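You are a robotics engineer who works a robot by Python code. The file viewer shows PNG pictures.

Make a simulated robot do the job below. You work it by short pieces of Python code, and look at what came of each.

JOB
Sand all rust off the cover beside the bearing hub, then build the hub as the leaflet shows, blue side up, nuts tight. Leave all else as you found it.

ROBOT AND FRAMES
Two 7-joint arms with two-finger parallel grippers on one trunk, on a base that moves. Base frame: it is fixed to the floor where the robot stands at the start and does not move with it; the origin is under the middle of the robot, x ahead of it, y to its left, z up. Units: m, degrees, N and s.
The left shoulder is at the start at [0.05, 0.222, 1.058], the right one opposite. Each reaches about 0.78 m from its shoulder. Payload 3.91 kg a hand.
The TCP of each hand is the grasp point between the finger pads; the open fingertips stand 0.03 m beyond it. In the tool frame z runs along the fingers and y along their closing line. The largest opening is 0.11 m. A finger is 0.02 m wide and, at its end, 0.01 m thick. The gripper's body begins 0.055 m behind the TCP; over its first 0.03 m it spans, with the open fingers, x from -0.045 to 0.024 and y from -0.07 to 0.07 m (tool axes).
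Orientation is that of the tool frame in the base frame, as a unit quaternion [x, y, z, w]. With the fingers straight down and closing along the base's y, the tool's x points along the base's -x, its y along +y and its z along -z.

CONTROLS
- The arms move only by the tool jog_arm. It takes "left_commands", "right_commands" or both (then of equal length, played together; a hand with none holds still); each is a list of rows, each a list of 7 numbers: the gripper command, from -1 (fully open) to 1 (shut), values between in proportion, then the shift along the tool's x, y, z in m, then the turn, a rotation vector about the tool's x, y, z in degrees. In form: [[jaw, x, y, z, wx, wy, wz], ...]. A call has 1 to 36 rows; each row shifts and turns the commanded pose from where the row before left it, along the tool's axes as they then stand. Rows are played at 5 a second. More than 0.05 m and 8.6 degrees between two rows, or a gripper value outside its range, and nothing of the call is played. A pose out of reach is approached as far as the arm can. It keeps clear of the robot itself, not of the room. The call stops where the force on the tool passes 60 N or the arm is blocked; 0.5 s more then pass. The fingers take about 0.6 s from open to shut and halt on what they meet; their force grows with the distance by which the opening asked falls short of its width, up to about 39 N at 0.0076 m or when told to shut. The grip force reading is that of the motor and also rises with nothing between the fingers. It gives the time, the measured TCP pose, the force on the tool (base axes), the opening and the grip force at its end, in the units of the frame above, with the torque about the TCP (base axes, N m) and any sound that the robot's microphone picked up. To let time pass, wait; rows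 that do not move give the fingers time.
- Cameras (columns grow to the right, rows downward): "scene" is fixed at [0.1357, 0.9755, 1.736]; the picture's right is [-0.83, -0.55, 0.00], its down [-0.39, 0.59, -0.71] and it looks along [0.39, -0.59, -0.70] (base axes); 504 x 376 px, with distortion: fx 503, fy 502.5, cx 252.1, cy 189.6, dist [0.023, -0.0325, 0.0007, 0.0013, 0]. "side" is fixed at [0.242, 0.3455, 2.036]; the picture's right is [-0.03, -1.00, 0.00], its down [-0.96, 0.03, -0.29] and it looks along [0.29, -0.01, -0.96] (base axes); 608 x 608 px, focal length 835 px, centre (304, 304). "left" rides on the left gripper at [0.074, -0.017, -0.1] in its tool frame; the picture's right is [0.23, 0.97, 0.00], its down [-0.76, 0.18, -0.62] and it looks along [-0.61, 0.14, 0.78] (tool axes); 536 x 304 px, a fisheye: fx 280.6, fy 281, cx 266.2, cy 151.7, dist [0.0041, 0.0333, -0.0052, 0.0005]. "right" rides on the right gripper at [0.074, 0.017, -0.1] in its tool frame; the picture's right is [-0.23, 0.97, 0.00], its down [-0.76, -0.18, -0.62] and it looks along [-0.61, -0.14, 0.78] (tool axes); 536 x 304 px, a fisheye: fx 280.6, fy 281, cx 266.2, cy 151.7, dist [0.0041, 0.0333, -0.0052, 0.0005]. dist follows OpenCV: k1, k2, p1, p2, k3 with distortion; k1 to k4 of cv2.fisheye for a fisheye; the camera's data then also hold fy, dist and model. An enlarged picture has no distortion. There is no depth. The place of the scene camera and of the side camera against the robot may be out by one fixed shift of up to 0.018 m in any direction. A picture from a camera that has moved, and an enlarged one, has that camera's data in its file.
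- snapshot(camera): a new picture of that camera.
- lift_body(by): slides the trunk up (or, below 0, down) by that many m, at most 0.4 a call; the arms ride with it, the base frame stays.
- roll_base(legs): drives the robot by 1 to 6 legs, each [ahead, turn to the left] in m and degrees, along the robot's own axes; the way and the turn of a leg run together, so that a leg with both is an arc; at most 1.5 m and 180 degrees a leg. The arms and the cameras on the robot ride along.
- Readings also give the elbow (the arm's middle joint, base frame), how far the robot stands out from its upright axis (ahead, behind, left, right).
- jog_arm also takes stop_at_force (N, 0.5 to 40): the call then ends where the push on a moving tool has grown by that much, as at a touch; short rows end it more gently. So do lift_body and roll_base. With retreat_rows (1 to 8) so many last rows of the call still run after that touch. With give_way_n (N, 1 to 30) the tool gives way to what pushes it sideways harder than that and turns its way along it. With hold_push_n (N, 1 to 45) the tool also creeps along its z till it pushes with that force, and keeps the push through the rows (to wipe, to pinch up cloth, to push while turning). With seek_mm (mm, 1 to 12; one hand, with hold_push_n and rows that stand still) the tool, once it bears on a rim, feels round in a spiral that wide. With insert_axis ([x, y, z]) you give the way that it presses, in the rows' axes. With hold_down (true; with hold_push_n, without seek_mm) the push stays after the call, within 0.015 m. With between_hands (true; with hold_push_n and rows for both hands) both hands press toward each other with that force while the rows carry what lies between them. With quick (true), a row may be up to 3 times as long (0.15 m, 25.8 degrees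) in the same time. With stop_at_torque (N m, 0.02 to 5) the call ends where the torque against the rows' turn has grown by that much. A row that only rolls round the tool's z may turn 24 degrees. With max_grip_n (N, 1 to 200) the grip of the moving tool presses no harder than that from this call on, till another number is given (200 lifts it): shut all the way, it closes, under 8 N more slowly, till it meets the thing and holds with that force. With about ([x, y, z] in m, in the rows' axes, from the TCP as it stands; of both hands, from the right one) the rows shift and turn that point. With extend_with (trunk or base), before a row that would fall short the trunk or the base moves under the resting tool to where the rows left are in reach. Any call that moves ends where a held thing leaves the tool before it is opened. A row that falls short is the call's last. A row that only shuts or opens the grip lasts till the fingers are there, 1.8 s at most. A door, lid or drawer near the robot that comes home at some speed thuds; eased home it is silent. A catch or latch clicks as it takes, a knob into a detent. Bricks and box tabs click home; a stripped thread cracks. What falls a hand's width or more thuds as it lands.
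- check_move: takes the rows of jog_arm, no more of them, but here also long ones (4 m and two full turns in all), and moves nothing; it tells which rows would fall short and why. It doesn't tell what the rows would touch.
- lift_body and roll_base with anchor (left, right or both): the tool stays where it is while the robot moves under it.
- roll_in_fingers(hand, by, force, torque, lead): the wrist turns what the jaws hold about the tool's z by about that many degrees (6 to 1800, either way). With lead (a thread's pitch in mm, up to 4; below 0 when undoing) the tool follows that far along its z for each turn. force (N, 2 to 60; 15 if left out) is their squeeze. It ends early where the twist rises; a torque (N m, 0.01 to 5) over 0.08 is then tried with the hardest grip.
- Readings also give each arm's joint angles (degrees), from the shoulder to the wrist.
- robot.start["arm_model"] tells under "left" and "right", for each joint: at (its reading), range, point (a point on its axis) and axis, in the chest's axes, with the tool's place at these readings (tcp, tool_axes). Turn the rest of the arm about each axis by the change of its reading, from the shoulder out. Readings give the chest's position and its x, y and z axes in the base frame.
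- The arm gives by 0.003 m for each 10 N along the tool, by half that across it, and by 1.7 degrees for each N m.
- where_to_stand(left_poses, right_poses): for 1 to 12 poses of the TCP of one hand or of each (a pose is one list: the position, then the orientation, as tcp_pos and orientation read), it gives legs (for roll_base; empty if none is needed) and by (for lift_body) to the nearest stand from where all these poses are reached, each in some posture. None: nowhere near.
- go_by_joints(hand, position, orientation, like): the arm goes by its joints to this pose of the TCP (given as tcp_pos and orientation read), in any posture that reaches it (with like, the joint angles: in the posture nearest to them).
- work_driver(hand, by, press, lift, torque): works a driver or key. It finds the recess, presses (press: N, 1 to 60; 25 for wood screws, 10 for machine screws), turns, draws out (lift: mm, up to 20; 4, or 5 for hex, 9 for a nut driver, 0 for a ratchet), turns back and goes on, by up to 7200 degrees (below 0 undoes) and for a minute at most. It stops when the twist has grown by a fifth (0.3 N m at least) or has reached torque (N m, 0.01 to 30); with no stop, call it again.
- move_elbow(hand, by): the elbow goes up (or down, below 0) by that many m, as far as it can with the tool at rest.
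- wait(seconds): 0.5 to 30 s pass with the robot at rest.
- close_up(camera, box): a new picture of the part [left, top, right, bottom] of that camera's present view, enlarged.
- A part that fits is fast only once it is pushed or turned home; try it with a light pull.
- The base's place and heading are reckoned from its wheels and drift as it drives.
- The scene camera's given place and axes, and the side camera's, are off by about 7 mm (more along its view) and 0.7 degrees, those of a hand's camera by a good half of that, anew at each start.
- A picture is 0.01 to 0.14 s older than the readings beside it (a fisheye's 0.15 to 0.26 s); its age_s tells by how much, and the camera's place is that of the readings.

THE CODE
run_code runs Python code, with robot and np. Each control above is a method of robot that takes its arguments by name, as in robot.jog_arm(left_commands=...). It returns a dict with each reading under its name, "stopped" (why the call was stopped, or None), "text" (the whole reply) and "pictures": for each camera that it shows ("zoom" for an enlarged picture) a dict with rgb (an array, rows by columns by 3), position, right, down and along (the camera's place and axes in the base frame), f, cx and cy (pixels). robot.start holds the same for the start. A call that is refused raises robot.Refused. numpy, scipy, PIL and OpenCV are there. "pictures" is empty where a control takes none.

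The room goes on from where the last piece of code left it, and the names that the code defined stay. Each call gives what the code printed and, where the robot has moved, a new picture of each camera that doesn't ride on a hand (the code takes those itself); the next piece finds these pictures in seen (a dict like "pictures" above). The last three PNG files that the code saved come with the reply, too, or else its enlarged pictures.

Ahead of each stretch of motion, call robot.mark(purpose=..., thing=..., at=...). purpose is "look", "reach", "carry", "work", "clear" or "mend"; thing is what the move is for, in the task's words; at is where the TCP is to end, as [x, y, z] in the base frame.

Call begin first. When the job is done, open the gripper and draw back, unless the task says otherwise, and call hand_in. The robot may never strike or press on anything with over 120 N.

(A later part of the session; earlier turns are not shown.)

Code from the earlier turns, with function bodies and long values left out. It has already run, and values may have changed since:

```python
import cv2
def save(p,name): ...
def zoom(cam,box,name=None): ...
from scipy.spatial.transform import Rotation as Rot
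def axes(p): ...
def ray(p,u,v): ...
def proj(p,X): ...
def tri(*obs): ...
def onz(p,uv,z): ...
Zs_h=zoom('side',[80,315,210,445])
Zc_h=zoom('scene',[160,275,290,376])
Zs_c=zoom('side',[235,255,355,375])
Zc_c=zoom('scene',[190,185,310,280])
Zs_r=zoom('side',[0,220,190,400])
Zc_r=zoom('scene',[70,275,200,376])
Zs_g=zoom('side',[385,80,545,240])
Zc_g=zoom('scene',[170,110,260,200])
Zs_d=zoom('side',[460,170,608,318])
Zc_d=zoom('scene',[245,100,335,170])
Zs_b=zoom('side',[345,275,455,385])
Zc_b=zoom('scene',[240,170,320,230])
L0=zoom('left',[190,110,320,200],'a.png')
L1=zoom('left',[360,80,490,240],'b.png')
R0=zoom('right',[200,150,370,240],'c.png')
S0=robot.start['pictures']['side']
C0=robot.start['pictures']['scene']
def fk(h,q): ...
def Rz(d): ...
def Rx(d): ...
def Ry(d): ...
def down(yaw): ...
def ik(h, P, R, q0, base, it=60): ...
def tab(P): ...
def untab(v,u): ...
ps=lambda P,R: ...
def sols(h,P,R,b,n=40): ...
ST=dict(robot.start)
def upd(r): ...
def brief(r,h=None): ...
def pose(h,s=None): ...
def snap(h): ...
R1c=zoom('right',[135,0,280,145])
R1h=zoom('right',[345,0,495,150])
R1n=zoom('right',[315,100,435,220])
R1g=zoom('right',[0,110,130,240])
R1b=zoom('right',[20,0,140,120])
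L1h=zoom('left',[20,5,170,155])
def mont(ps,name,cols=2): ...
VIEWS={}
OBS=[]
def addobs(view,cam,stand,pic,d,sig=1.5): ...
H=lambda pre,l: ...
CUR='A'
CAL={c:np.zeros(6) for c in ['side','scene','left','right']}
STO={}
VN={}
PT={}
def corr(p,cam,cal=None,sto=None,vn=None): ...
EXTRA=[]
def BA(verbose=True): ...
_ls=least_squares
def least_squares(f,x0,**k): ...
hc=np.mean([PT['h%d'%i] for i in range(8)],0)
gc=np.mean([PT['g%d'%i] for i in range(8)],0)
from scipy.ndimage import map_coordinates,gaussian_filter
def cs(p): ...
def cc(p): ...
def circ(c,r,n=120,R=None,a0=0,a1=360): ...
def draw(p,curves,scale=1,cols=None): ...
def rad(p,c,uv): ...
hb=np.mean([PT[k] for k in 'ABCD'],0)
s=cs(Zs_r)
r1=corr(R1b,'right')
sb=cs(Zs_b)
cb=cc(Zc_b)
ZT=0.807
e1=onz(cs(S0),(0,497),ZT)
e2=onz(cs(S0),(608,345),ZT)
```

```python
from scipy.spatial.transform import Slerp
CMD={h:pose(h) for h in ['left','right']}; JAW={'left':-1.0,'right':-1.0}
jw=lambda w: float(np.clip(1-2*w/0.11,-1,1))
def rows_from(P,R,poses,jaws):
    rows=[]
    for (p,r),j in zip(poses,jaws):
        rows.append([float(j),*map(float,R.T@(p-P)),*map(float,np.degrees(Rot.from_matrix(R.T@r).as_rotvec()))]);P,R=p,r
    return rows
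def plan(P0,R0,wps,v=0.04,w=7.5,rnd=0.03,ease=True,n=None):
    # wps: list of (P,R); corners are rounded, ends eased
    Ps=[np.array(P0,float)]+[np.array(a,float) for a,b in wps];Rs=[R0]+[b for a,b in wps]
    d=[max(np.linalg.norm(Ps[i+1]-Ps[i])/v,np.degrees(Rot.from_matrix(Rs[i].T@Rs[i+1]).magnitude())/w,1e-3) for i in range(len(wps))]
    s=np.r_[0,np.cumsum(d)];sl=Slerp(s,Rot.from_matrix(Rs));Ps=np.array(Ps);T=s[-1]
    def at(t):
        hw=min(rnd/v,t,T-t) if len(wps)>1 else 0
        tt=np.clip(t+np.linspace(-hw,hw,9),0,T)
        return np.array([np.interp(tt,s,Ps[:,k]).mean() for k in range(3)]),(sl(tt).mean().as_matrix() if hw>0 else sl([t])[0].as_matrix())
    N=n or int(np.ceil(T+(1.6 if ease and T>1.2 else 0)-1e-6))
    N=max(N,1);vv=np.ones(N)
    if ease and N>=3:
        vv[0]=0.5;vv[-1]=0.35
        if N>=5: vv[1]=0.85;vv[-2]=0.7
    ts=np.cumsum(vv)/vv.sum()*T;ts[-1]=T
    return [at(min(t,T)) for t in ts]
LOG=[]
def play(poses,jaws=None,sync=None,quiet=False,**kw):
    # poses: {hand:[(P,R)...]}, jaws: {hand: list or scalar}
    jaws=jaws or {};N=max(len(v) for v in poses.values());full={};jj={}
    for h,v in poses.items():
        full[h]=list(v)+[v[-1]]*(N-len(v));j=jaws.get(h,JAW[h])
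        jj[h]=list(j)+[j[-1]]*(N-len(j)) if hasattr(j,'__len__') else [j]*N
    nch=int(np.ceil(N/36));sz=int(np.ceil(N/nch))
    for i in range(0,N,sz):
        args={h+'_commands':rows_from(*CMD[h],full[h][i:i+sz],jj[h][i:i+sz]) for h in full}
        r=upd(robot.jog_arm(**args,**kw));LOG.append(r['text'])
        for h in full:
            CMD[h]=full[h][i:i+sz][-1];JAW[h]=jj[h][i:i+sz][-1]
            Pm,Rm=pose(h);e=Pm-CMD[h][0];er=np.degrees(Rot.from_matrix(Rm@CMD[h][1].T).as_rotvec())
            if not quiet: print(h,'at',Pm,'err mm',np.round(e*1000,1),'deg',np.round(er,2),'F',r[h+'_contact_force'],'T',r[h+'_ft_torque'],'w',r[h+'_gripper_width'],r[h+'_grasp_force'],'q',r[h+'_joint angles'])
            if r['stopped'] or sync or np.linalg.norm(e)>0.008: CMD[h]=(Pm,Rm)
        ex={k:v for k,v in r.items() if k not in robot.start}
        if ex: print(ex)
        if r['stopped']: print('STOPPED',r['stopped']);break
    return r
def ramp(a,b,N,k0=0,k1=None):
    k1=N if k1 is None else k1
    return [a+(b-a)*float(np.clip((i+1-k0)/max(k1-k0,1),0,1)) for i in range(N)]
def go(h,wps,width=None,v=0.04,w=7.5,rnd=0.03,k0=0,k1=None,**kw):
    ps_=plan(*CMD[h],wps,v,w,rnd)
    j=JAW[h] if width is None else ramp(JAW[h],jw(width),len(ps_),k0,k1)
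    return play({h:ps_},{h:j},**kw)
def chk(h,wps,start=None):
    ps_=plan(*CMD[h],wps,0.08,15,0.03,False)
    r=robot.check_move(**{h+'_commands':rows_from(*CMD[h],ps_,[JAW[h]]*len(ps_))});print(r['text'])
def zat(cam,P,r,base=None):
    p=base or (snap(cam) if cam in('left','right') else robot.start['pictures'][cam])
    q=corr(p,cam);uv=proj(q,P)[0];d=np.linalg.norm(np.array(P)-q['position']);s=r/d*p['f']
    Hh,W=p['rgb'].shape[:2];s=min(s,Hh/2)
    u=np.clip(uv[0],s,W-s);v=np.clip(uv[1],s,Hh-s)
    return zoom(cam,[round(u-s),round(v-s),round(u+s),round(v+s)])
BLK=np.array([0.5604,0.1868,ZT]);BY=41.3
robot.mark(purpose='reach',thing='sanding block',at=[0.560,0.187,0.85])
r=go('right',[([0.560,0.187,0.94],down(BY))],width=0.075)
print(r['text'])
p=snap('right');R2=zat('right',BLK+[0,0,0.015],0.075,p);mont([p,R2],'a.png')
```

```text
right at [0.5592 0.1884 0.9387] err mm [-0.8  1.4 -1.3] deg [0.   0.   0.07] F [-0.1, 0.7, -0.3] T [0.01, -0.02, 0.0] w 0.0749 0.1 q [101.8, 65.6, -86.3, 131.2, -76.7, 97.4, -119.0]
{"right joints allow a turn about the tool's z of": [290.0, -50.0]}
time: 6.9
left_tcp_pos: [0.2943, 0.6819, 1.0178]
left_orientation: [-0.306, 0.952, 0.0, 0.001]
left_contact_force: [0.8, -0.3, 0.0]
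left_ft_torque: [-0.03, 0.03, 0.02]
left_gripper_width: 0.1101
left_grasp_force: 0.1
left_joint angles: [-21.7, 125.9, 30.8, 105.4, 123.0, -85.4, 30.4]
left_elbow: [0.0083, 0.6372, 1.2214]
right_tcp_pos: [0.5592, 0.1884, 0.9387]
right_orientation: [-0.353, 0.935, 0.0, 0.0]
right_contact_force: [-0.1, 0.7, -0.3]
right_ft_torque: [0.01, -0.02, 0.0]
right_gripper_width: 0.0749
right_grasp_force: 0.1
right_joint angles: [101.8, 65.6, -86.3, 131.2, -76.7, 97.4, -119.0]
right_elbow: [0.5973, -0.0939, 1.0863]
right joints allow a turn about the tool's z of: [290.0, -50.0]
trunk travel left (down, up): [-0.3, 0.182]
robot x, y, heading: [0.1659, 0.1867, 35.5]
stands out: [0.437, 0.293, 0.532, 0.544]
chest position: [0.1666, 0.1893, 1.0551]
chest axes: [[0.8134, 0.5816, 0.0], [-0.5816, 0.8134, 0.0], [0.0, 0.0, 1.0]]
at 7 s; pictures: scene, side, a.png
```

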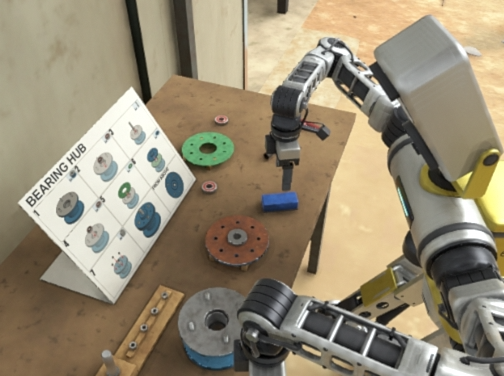

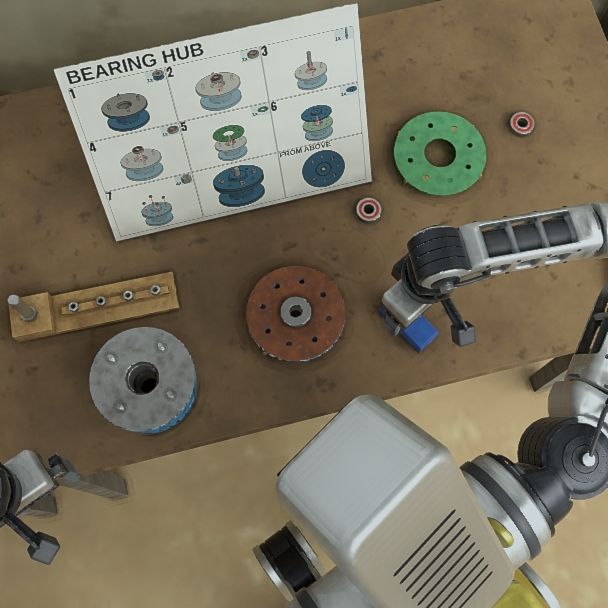

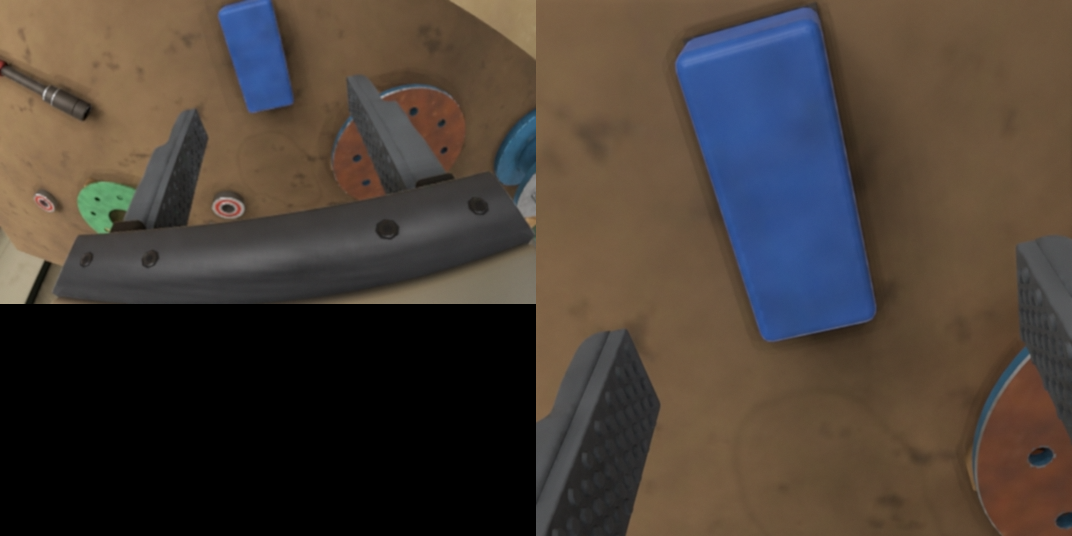

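```python
def hough(p,c,rs,search=0.004,R=None,a0=0,a1=360,sig=0.8,n=72,sign=None):
    # finds the centre of concentric circles (radii rs) in their plane by edge strength
    im=np.asarray(p['rgb'],float);im=np.stack([gaussian_filter(im[...,k],sig) for k in range(3)],-1)
    gy,gx=np.gradient(im,axis=(0,1));R=np.eye(3) if R is None else R;c=np.array(c,float)
    def score(cc_):
        s=0
        for r in rs:
            a=proj(p,circ(cc_,r,n,R,a0,a1));b=proj(p,circ(cc_,r*1.01,n,R,a0,a1))
            t=np.gradient(a,axis=0);nn=np.c_[t[:,1],-t[:,0]];nn/=np.linalg.norm(nn,axis=1)[:,None]
            g=np.stack([map_coordinates(gx[...,k],a[:,::-1].T,order=1)*nn[:,0]+map_coordinates(gy[...,k],a[:,::-1].T,order=1)*nn[:,1] for k in range(3)],1)
            s+=np.sqrt(np.linalg.norm(g,axis=1)).mean()
        return s/len(rs)
    px=np.linalg.norm(c-p['position'])/p['f'];step=max(px*1.2,search/9);rg=search;best=c
    while True:
        k=int(np.ceil(rg/step));cand=[best+R@np.array([i*step,j*step,0]) for i in range(-k,k+1) for j in range(-k,k+1)]
        sc=[score(x) for x in cand];best=cand[int(np.argmax(sc))]
        if step<px*0.2: break
        rg=step;step/=2.5
    return best,max(sc)
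def radprof(p,c,r0,r1,R=None,a0=0,a1=360):
    im=np.asarray(p['rgb'],float);rr=np.arange(r0,r1,0.0001)
    v=np.array([[map_coordinates(im[...,k],proj(p,circ(c,r,72,R,a0,a1))[:,::-1].T,order=1) for k in range(3)] for r in rr])
    g=np.linalg.norm(np.gradient(gaussian_filter(v,(1,0,0)),axis=0),axis=1).mean(1)
    return [(round(rr[i]*1000,1),round(g[i],1)) for i in range(1,len(rr)-1) if g[i]>g[i-1] and g[i]>g[i+1] and g[i]>0.25*g.max()]
Zs_n=zat('side',PT['bnear'],0.045);Zs_f=zat('side',PT['bfar'],0.045)
for z,k in [(Zs_n,'bnear'),(Zs_f,'bfar')]:
    c,s=hough(cs(z),PT[k],[0.0158,0.0112]);print(k,c,s,radprof(cs(z),c,0.004,0.024))
R2c=zat('right',hc,0.08,p);R2n=zat('right',PT['bnear'],0.05,p);R2f=zat('right',PT['bfar'],0.07,p);R2g=zat('right',gc,0.09,p)
P,R=pose('right');w=ST['right_gripper_width']
tips=np.array([P+R@np.array([x,y*w/2,0.03]) for x in(-0.01,0.01) for y in(-1,1)])
bl=np.array([BLK+Rz(BY)@np.array([x,y,0.028]) for x in np.linspace(-0.044,0.044,20) for y in(-0.0195,0.0195)]+[BLK+Rz(BY)@np.array([x,y,0.028]) for y in np.linspace(-0.0195,0.0195,10) for x in(-0.044,0.044)])
cr=lambda q:corr(q,'right')
mont([draw(cr(R2),[tips,bl]),draw(cr(R2c),[circ(PT['h%d'%i],0.0046,16) for i in range(8)]),draw(cr(R2n),[circ(PT['bnear'],0.0158,30)]),draw(cr(R2f),[circ(PT['bfar'],0.0158,30)]),draw(cr(R2g),[circ(PT['g%d'%i],0.0046,10) for i in range(8)]),Zs_n],'a.png',3)
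```

```text
bnear [0.7448 0.2386 0.818 ] 5.022546046345331 [(np.float64(8.4), np.float64(20.6)), (np.float64(11.3), np.float64(21.2)), (np.float64(15.9), np.float64(19.1)), (np.float64(16.2), np.float64(17.7)), (np.float64(19.5), np.float64(22.9))]
bfar [ 0.8919 -0.0165  0.8179] 4.703231947019684 [(np.float64(8.3), np.float64(14.1)), (np.float64(8.8), np.float64(9.2)), (np.float64(10.7), np.float64(7.1)), (np.float64(11.3), np.float64(20.8)), (np.float64(15.9), np.float64(15.9)), (np.float64(16.3), np.float64(12.6)), (np.float64(18.8), np.float64(7.4)), (np.float64(19.5), np.float64(22.0))]
at 7 s; pictures: a.png
```

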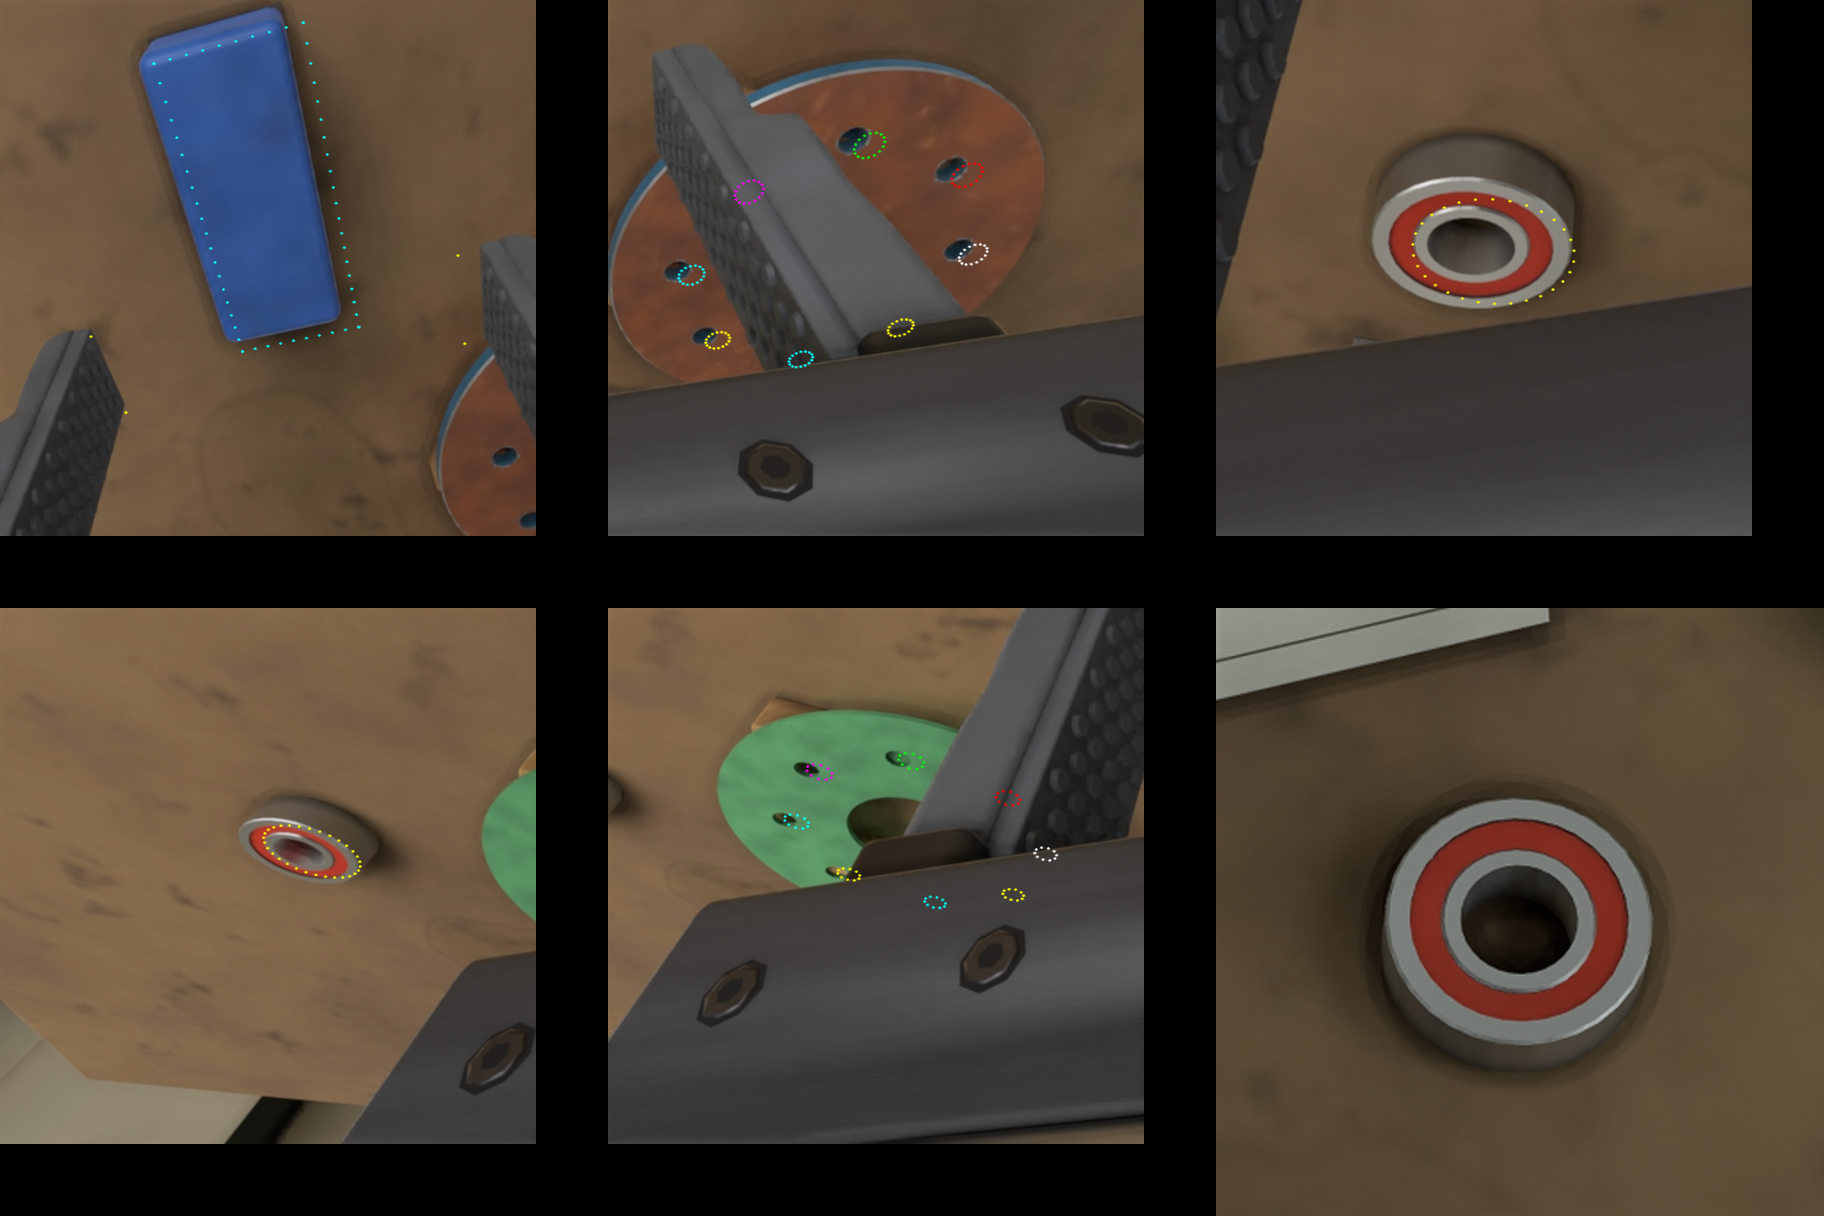

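```python
def orth(M):
    u,s,vt=np.linalg.svd(M);return u@vt
MT={'right':(np.array([0.074,0.0168,-0.1]),orth(np.array([[-0.2272,0.9738,-0.0],[-0.7615,-0.1777,-0.6233],[-0.607,-0.1416,0.782]]).T)),
    'left':(np.array([0.074,-0.0168,-0.1]),orth(np.array([[0.2272,0.9738,-0.0],[-0.7615,0.1777,-0.6233],[-0.607,0.1416,0.782]]).T))}
def camtcp(h,p):
    R=axes(p)@MT[h][1].T;return np.array(p['position'])-R@MT[h][0],R
def fktcp(h,s=None,base=None):
    s=s or ST;P,R,_,_=fk(h,s[h+'_joint angles']);B=orth(np.array(s['chest axes']).T)
    return B@P+np.array(s['chest position'] if base is None else base),B@R
NL=[]
def cmp(h,p):
    P,R=pose(h);a=camtcp(h,p);f=fktcp(h,base=[0.1665,0.188,1.0575])
    o=[np.r_[(x[0]-P)*1000,np.degrees(Rot.from_matrix(x[1]@R.T).as_rotvec())] for x in (a,f,CMD[h])];NL.append((h,o))
    print(h,'cam',np.round(o[0],2),'fk',np.round(o[1],2),'cmd',np.round(o[2],2))
cmp('right',p);cmp('left',snap('left'))
for i in range(2):
    q=robot.snapshot(camera='right');print(q['pictures']['right']['position'],{k:v for k,v in q.items() if k not in('pictures',)})
def auto(view,cam,stand,pic,feats,search=0.004,sig=0.7,guess=None):
    q=corr(pic,cam,None,STO.get(stand),VN.get(view));d={};cur=[]
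    for k,rs in feats.items():
        c,s=hough(q,PT[k]+(0 if guess is None else guess),rs,search);d[k]=proj(q,c)[0];cur.append(circ(c,rs[0],16))
        print(k,np.round((c-PT[k])*1000,1),round(s,1),end='; ')
    print();addobs(view,cam,stand,pic,d,sig);return draw(q,cur)
BR=[0.016,0.0113]
g=np.array([0.001,-0.004,0])
ims=[auto('R2','right','A',R2c,{k:[0.0046] for k in['h0','h1','h3','h4','h5']},guess=g,sig=1),auto('R2','right','A',R2n,{'bnear':BR},guess=g),auto('R2','right','A',R2f,{'bfar':BR},0.008,guess=g),auto('R2','right','A',R2g,{k:[0.0046] for k in['g1','g2','g3']},0.005,guess=g,sig=1.5)]
OBS[:]=[o for o in OBS if not(o[0]=='side' and o[2] in('bnear','bfar'))]
auto('side','side',None,Zs_n,{'bnear':BR});auto('side','side',None,Zs_f,{'bfar':BR})
BA();mont(ims,'a.png')
```

```text
right cam [ 0.12 -0.6   1.49  0.17  0.1  -0.25] fk [ 0.74 -2.58  1.37  0.15  0.06 -0.15] cmd [ 0.8  -1.4   1.3   0.    0.   -0.07]
left cam [-1.07  0.09 -0.76 -0.09  0.11  0.03] fk [ 0.27 -1.53  1.23 -0.01  0.05 -0.08] cmd [-0.4 -0.3 -0.1  0.   0.   0. ]
[0.4927 0.1515 1.0402] {'stopped': None, 'text': 'taken', 'taken': ''}
[0.4927 0.1515 1.0402] {'stopped': None, 'text': 'taken', 'taken': ''}
h0 [ 0.5 -6.3  0. ] 4.7; h1 [ 0.8 -6.   0. ] 4.5; h3 [ 1.1 -6.2  0. ] 4.7; h4 [ 1.  -6.6  0. ] 4.5; h5 [ 0.9 -6.7  0. ] 4.7; 
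bnear [ 0.1 -4.8  0. ] 5.7; 
bfar [ 2.3 -4.8  0. ] 4.9; 
g1 [ 0.9 -4.5  0. ] 5.7; g2 [ 0.9 -4.7  0. ] 5.9; g3 [ 1.  -4.7  0. ] 5.0; 
bnear [-0.8  0.2  0. ] 5.3; 
bfar [-0.2  0.2  0. ] 4.8; 
cost 17.592032067576717 n 325 []
side [ -5.6   8.2 -10.8] [-0.35  0.03 -0.58] sd [5.4 5.9 5. ] [0.26 0.23 0.19]
scene [  8.   -4.1 -10.7] [ 0.31  0.06 -0.27] sd [4.5 4.1 5.2] [0.16 0.2  0.22]
left [ 1.5  2.8 -2.6] [-0.19  0.05 -0.01] sd [2.5 2.5 2.8] [0.23 0.2  0.2 ]
right [-2.7 -1.3  7.6] [-0.07 -0.02  0.21] sd [2.5 2.4 3. ] [0.18 0.14 0.16]
{'S': array([-0.0034, -0.0006,  0.0024])}
{'L0': array([ 0.03,  0.15,  0.14,  0.01, -0.01,  0.02]), 'R0': array([-0.05, -0.16, -0.06, -0.01,  0.01, -0.01]), 'R1': array([ 0.3 , -0.51, -0.15, -0.04, -0.04,  0.02]), 'L1': array([ 0.01, -0.05,  0.1 , -0.  , -0.01, -0.01]), 'R2': array([-0.2 ,  0.55, -0.11,  0.06,  0.04, -0.02])}
A [0.5006 0.6175 0.8901] [2.7 2.6 3. ]
B [0.5164 0.5472 0.8901] [2.7 2.5 3. ]
C [0.4461 0.5317 0.8902] [2.6 2.5 3. ]
D [0.4306 0.6017 0.8901] [2.6 2.5 3. ]
bfar [ 0.9018 -0.0239  0.813 ] [3.8 3.6 3.3]
bnear [0.7525 0.2349 0.8129] [3.1 2.8 3.3]
bore [0.4732 0.5744 0.87  ] [2.7 2.5 3.2]
boss [0.5784 0.3537 0.8387] [2.8 2.5 3.2]
dred [ 0.6841 -0.0707  0.8116] [3.7 4.  4.4]
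dtip [0.692  0.0473 0.8128] [3.4 3.4 3.7]
g3 [0.7978 0.1036 0.8191] [3.4 3.1 3.3]
h3 [0.5364 0.3262 0.8297] [2.7 2.5 3.1]
k1 [0.586  0.2267 0.8017] [2.9 2.8 3.5]
k2 [0.5187 0.1678 0.8017] [2.8 2.9 3.4]
n1 [0.6195 0.5676 0.8273] [2.8 2.6 3.2]
n2 [0.6111 0.6087 0.8273] [2.9 2.6 3.2]
n3 [0.6029 0.6501 0.8273] [2.9 2.7 3.2]
n4 [0.5953 0.6913 0.8273] [2.9 2.8 3.2]
shaft [0.5818 0.755  0.9061] [2.9 2.9 3.2]
at 7 s; pictures: a.png
```

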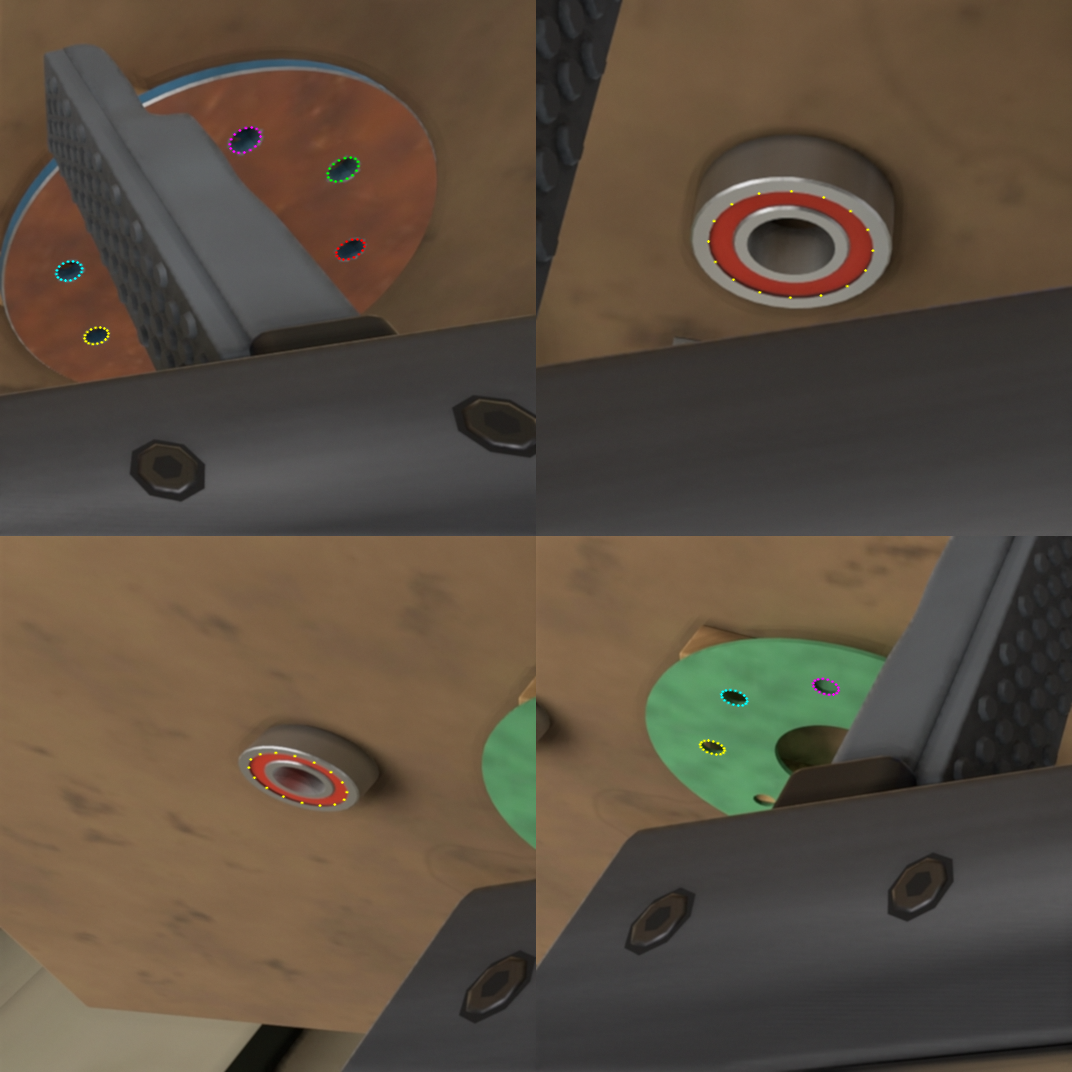

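```python
pr=snap('right');pl=snap('left')
FT={}
for h,pp in [('right',pr),('left',pl)]:
    P,R=camtcp(h,pp);w=ST[h+'_gripper_width']
    for s in(-1,1): FT[h,s]=zat(h,P+R@np.array([0,s*w/2,0.025]),0.025,pp)
ims=[]
for (h,s),z in FT.items():
    P,R=camtcp(h,z);w=ST[h+'_gripper_width']
    ims.append(draw(corr(z,h),[np.array([P+R@np.array([x,s*w/2,0.03]) for x in(-0.01,0.01)])]))
mont(ims,'a.png')
```

```text
at 7 s; pictures: a.png
```

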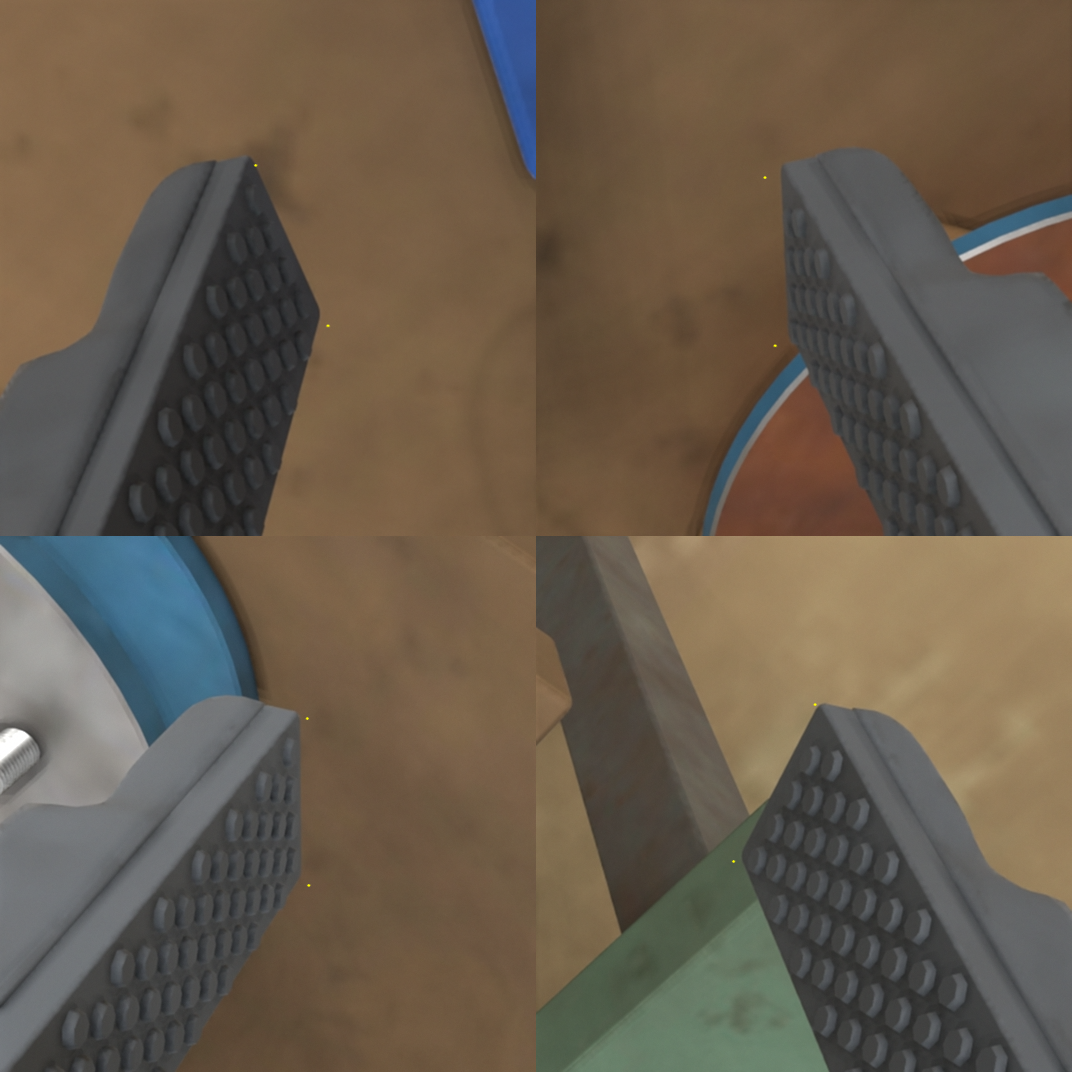

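```python
TIPO=[('right',FT['right',-1],0.0749,-1,1,(249,156)),('right',FT['right',-1],0.0749,-1,-1,(320,313)),('right',FT['right',1],0.0749,1,1,(246,166)),('right',FT['right',1],0.0749,1,-1,(255,338)),
('left',FT['left',-1],0.11,-1,1,(297,175)),('left',FT['left',-1],0.11,-1,-1,(301,340)),('left',FT['left',1],0.11,1,1,(284,167)),('left',FT['left',1],0.11,1,-1,(206,325)),
('right',R1h,0.11,1,1,(92,318)),('right',R1h,0.11,1,-1,(91,398)),('right',R1c,0.11,-1,1,(160,443))]
def intool(p,h,cal=None):
    q=dict(p);q['position']=MT[h][0];q['right'],q['down'],q['along']=MT[h][1].T;return corr(q,h,cal)
def tipres(pt,cal,sto):
    out=[]
    for h,z,w,s,x,uv in TIPO:
        q=intool(z,h,cal[h]);out.append((proj(q,[x*0.01,s*(w/2+0.0006),0.03])[0]-uv)/(q['f']*0.0004/0.15))
    return np.concatenate(out)
EXTRA[:]=[tipres];BA();print(tipres(PT,CAL,STO))
def geo():
    global hc,gc,hb,ZT
    hc=np.mean([PT['h%d'%i] for i in range(8)],0);gc=np.mean([PT['g%d'%i] for i in range(8)],0)
    hb=np.mean([PT[k] for k in 'ABCD'],0);hb[2]=PT['bore'][2];ZT=PT['k1'][2]-0.0005
    print('cover',hc,np.mean([np.linalg.norm(PT['h%d'%i]-hc) for i in range(8)]),'gasket',gc,'hub',hb,'table',ZT)
geo()
def cv(p,view): V=VIEWS[view];return corr(p,V['cam'],None,STO.get(V['stand']),VN.get(view))
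zb=ZT+0.027
cs4=np.array([onz(cv(R2,'R2'),u,zb) for u in[(139,60),(284,20),(341,316),(228,342)]]);print(cs4,cs4.mean(0),np.linalg.norm(cs4-np.roll(cs4,1,0),axis=1))
d=cs4[2]+cs4[3]-cs4[0]-cs4[1];print(np.degrees(np.arctan2(d[1],d[0])))
```

```text
cost 23.392949550423854 n 347 []
side [ -5.8   6.8 -10.3] [-0.34  0.01 -0.65] sd [5.  5.6 3.1] [0.26 0.23 0.14]
scene [  7.2  -3.7 -10.6] [ 0.31  0.01 -0.32] sd [3.8 3.5 3.8] [0.16 0.18 0.19]
left [ 1.5  3.2 -1.6] [-0.15  0.07 -0.12] sd [0.6 0.6 0.5] [0.2  0.18 0.13]
right [-3.2 -0.7  9.8] [-0.09  0.03  0.16] sd [0.4 0.4 0.4] [0.17 0.12 0.11]
{'S': array([-0.0027, -0.0001,  0.0017])}
{'L0': array([ 0.06,  0.06, -0.03,  0.01, -0.  ,  0.01]), 'R0': array([-0.08, -0.06, -0.09, -0.  ,  0.01, -0.  ]), 'R1': array([ 0.11, -0.4 ,  0.06, -0.04, -0.03,  0.02]), 'L1': array([ 0.04, -0.02,  0.04,  0.  , -0.01, -0.01]), 'R2': array([-0.05,  0.4 , -0.05,  0.06,  0.03, -0.03])}
A [0.502  0.6182 0.8889] [1.  1.1 0.9]
B [0.518  0.5479 0.8889] [1.  0.9 0.9]
C [0.4475 0.5323 0.8889] [0.8 0.9 0.9]
D [0.432  0.6024 0.8889] [0.9 1.  0.9]
bfar [ 0.9045 -0.0233  0.8116] [1.8 1.6 1.3]
bnear [0.7547 0.2356 0.8115] [1.2 0.9 1.3]
bore [0.4747 0.5751 0.8687] [1.  1.  1.4]
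boss [0.5802 0.3543 0.8374] [1.  0.7 1.4]
dred [ 0.6868 -0.0706  0.8099] [2.1 2.1 3.1]
dtip [0.6946 0.0475 0.8112] [1.6 1.6 1.9]
g3 [0.8002 0.1042 0.8177] [1.5 1.2 1.4]
h3 [0.5382 0.3267 0.8283] [0.8 0.7 1. ]
k1 [0.5881 0.2271 0.8003] [1.1 1.  1.7]
k2 [0.5207 0.1681 0.8003] [1.  1.1 1.7]
n1 [0.6211 0.5685 0.8259] [1.2 1.1 1.2]
n2 [0.6127 0.6097 0.8259] [1.2 1.2 1.2]
n3 [0.6045 0.651  0.8259] [1.2 1.3 1.2]
n4 [0.5967 0.6923 0.8259] [1.4 1.4 1.2]
shaft [0.5832 0.756  0.9046] [1.4 1.5 1.3]
[-0.421  -0.067   0.3114  1.6509 -0.3432 -0.5485 -0.4491 -0.5609  0.2262 -0.1899 -0.3599  0.8222  0.6683 -0.226  -0.513  -0.2845  0.7952 -0.7232
 -0.7679  1.6897  0.8722 -0.5901]
cover [0.5805 0.3545 0.8283] 0.05060197658408101 gasket [0.8495 0.117  0.8176] hub [0.4749 0.5752 0.8687] table 0.7998061420283838
[[0.5469 0.1397 0.8268]
 [0.5212 0.169  0.8268]
 [0.5866 0.226  0.8268]
 [0.6128 0.1973 0.8268]] [0.5669 0.183  0.8268] [0.0875 0.0389 0.0868 0.0388]
41.10623331781471
at 7 s; pictures: none, as the robot has not moved
```

```python
BLK=np.array([0.5669,0.183,0.800]);BY=41.1
robot.mark(purpose='reach',thing='sanding block',at=[0.567,0.183,0.843])
ps_=plan(*CMD['right'],[(BLK+[0,0,0.075],down(BY)),(BLK+[0,0,0.043],down(BY))],0.03)
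j=ramp(JAW['right'],jw(0.056),len(ps_))
r=play({'right':ps_+[ps_[-1]]},{'right':j+[1.0]})
p=snap('right');cmp('right',p);R3=zat('right',BLK+[0,0,0.02],0.06,p);Z=zat('scene',BLK+[0,0,0.03],0.07);mont([R3,Z],'a.png')
```

```text
right at [0.5661 0.1876 0.8575] err mm [-0.8  4.6 14.5] deg [-0.31 -0.48  0.37] F [1.6, 0.7, 2.6] T [-0.02, -0.03, 0.02] w 0.0002 0.5 q [90.5, 66.6, -93.1, 132.3, -92.0, 88.2, -120.2]
{"right joints allow a turn about the tool's z of": [290.0, -50.0], 'stops so far': '1, the hardest at 84 N', 'stopped in row 6 (right hand)': 'the force on the tool passed its limit at 84 N (the readings are from after the stop); the commanded pose is now the measured one'}
STOPPED stopped in row 6 (right hand): the force on the tool passed its limit at 84 N (the readings are from after the stop); the commanded pose is now the measured one
right cam [-0.05 -1.6   2.8   0.09  0.02  0.05] fk [ 0.3  -2.19 -0.79  0.1   0.04  0.03] cmd [0. 0. 0. 0. 0. 0.]
at 9 s; hardest force stop 84 N; pictures: scene, side, a.png
```

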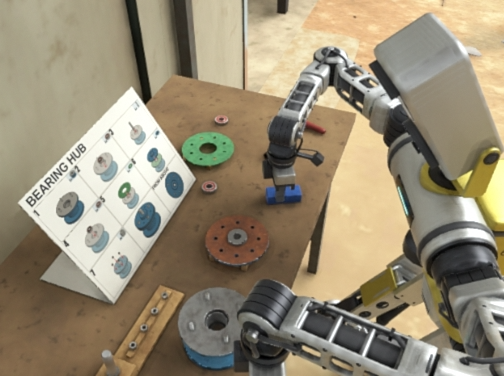

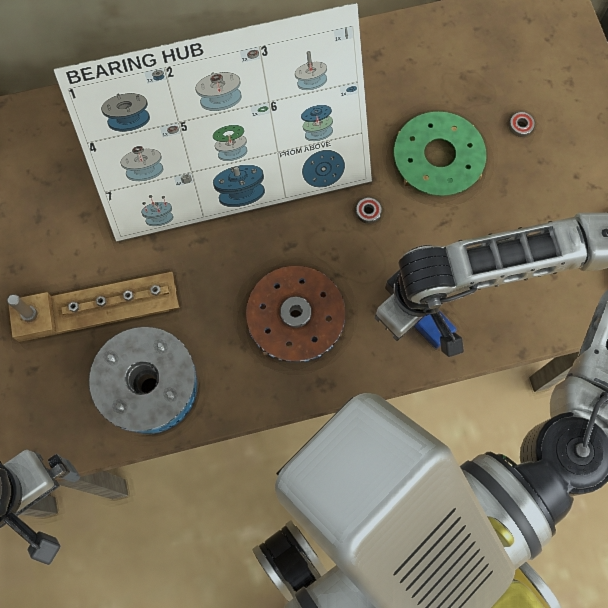

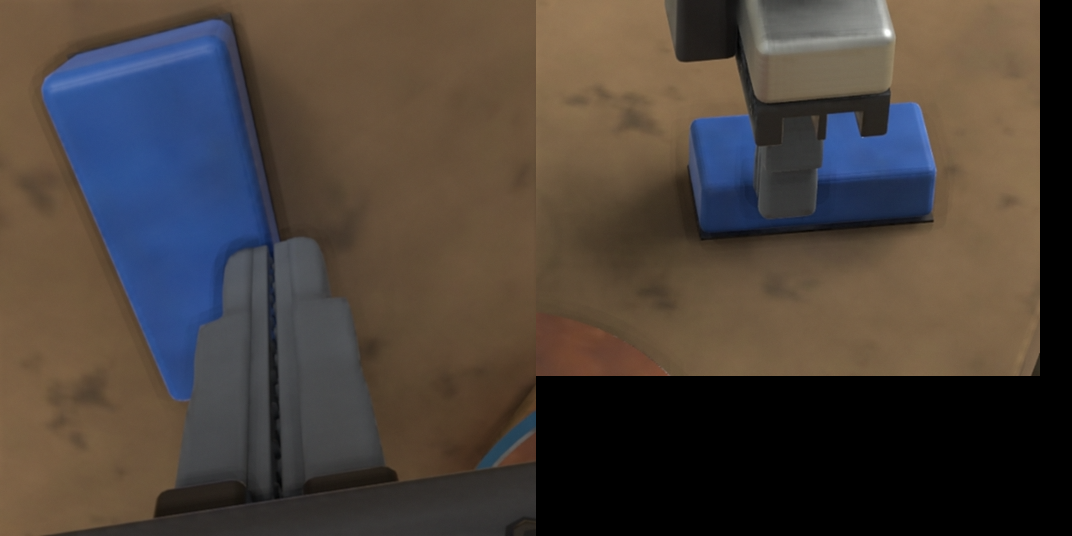

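```python
k1=onz(cc(Z),(165,239),0.8003);k2=onz(cc(Z),(398,221),0.8003);print(k1,k2,np.linalg.norm(k1-k2))
d=(k1-k2)/np.linalg.norm(k1-k2);by=np.degrees(np.arctan2(d[1],d[0]));nn=np.array([d[1],-d[0],0])
off=(BLK-(PT['k1']+PT['k2'])/2)@nn;B2=(k1+k2)/2+off*nn;B2[2]=0.8;print(B2,by,off)
def blkline(B,y,z=0.026): return np.array([B+Rz(y)@np.array([x,yy,z]) for x in np.linspace(-0.0435,0.0435,20) for yy in(-0.0195,0.0195)]+[B+Rz(y)@np.array([x,yy,z]) for yy in np.linspace(-0.0195,0.0195,10) for x in(-0.0435,0.0435)])
mont([draw(cr(R3),[blkline(B2,by)]),draw(cc(Z),[blkline(B2,by)])],'a.png')
```

```text
[0.5942 0.1988 0.8003] [0.5254 0.1409 0.8003] 0.08989160890236876
[0.5722 0.1551 0.8   ] 40.0644663411158 0.019257859699872277
at 9 s; pictures: a.png
```

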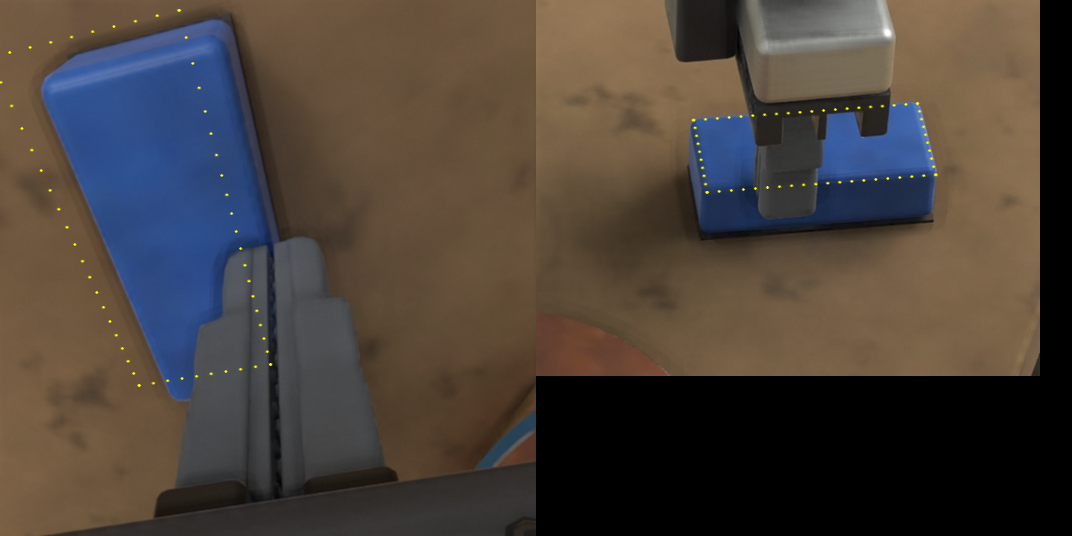

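```python
print(LOG[-1])
p=snap('right');R3c=zat('right',hc,0.08,p);R3n=zat('right',PT['bnear'],0.05,p);R3d=zat('right',PT['dtip'],0.05,p)
mont([p,draw(cr(R3c),[circ(PT['h%d'%i],0.0046,16) for i in range(8)]),draw(cr(R3n),[circ(PT['bnear'],0.016,30)]),draw(cr(R3d),[circ(PT['dtip'],0.001,10)])],'a.png')
```

```text
time: 8.9
left_tcp_pos: [0.2934, 0.6829, 1.016]
left_orientation: [-0.306, 0.952, 0.0, 0.001]
left_contact_force: [-0.4, -0.8, 1.1]
left_ft_torque: [0.02, 0.0, -0.01]
left_gripper_width: 0.1101
left_grasp_force: 0.0
left_joint angles: [-21.9, 125.6, 30.5, 105.9, 122.5, -84.9, 30.6]
left_elbow: [0.0075, 0.6393, 1.2233]
right_tcp_pos: [0.5661, 0.1876, 0.8575]
right_orientation: [-0.354, 0.935, -0.004, 0.003]
right_contact_force: [1.6, 0.7, 2.6]
right_ft_torque: [-0.02, -0.03, 0.02]
right_gripper_width: 0.0002
right_grasp_force: 0.5
right_joint angles: [90.5, 66.6, -93.1, 132.3, -92.0, 88.2, -120.2]
right_elbow: [0.6001, -0.0999, 1.0609]
right joints allow a turn about the tool's z of: [290.0, -50.0]
trunk travel left (down, up): [-0.302, 0.18]
robot x, y, heading: [0.1672, 0.1922, 35.5]
stands out: [0.436, 0.293, 0.533, 0.547]
chest position: [0.1672, 0.189, 1.0596]
chest axes: [[0.8135, 0.5816, 0.0004], [-0.5816, 0.8135, -0.0002], [-0.0004, -0.0001, 1.0]]
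stops so far: 1, the hardest at 84 N
stopped in row 6 (right hand): the force on the tool passed its limit at 84 N (the readings are from after the stop); the commanded pose is now the measured one
at 9 s; pictures: a.png
```

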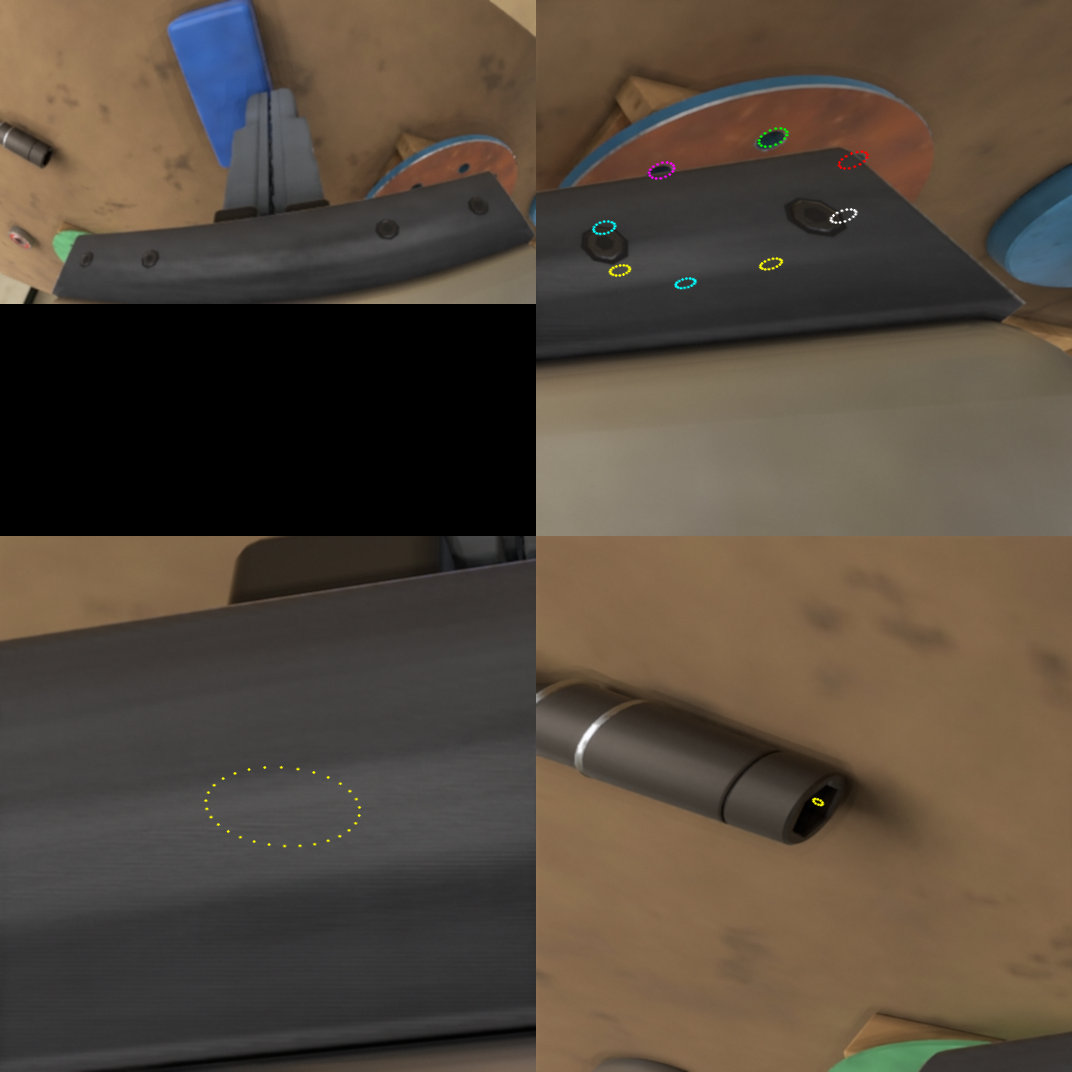

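```python
Z2=zat('scene',BLK+[0,-0.02,0.02],0.07);R3b=zat('right',BLK+[0,-0.02,0.02],0.06,p);Z3=zat('side',BLK+[0,-0.02,0.02],0.07)
print('k2',tri((cc(Z),(398,221)),(cr(R3),(231,14))))
for a,b in[((42,88),(383,103)),((222,40),(398,172)),((175,402),(157,121))]: print(tri((cr(R3),a),(cc(Z),b)))
mont([Z2,R3b,Z3],'a.png',3)
```

```text
k2 (array([0.5227, 0.1507, 0.811 ]), [1.7, 1.7])
(array([0.5451, 0.1261, 0.8415]), [1.2, 1.2])
(array([0.524 , 0.1509, 0.8365]), [1.2, 1.2])
(array([0.6118, 0.1778, 0.8354]), [0.8, 0.8])
at 9 s; pictures: a.png
```

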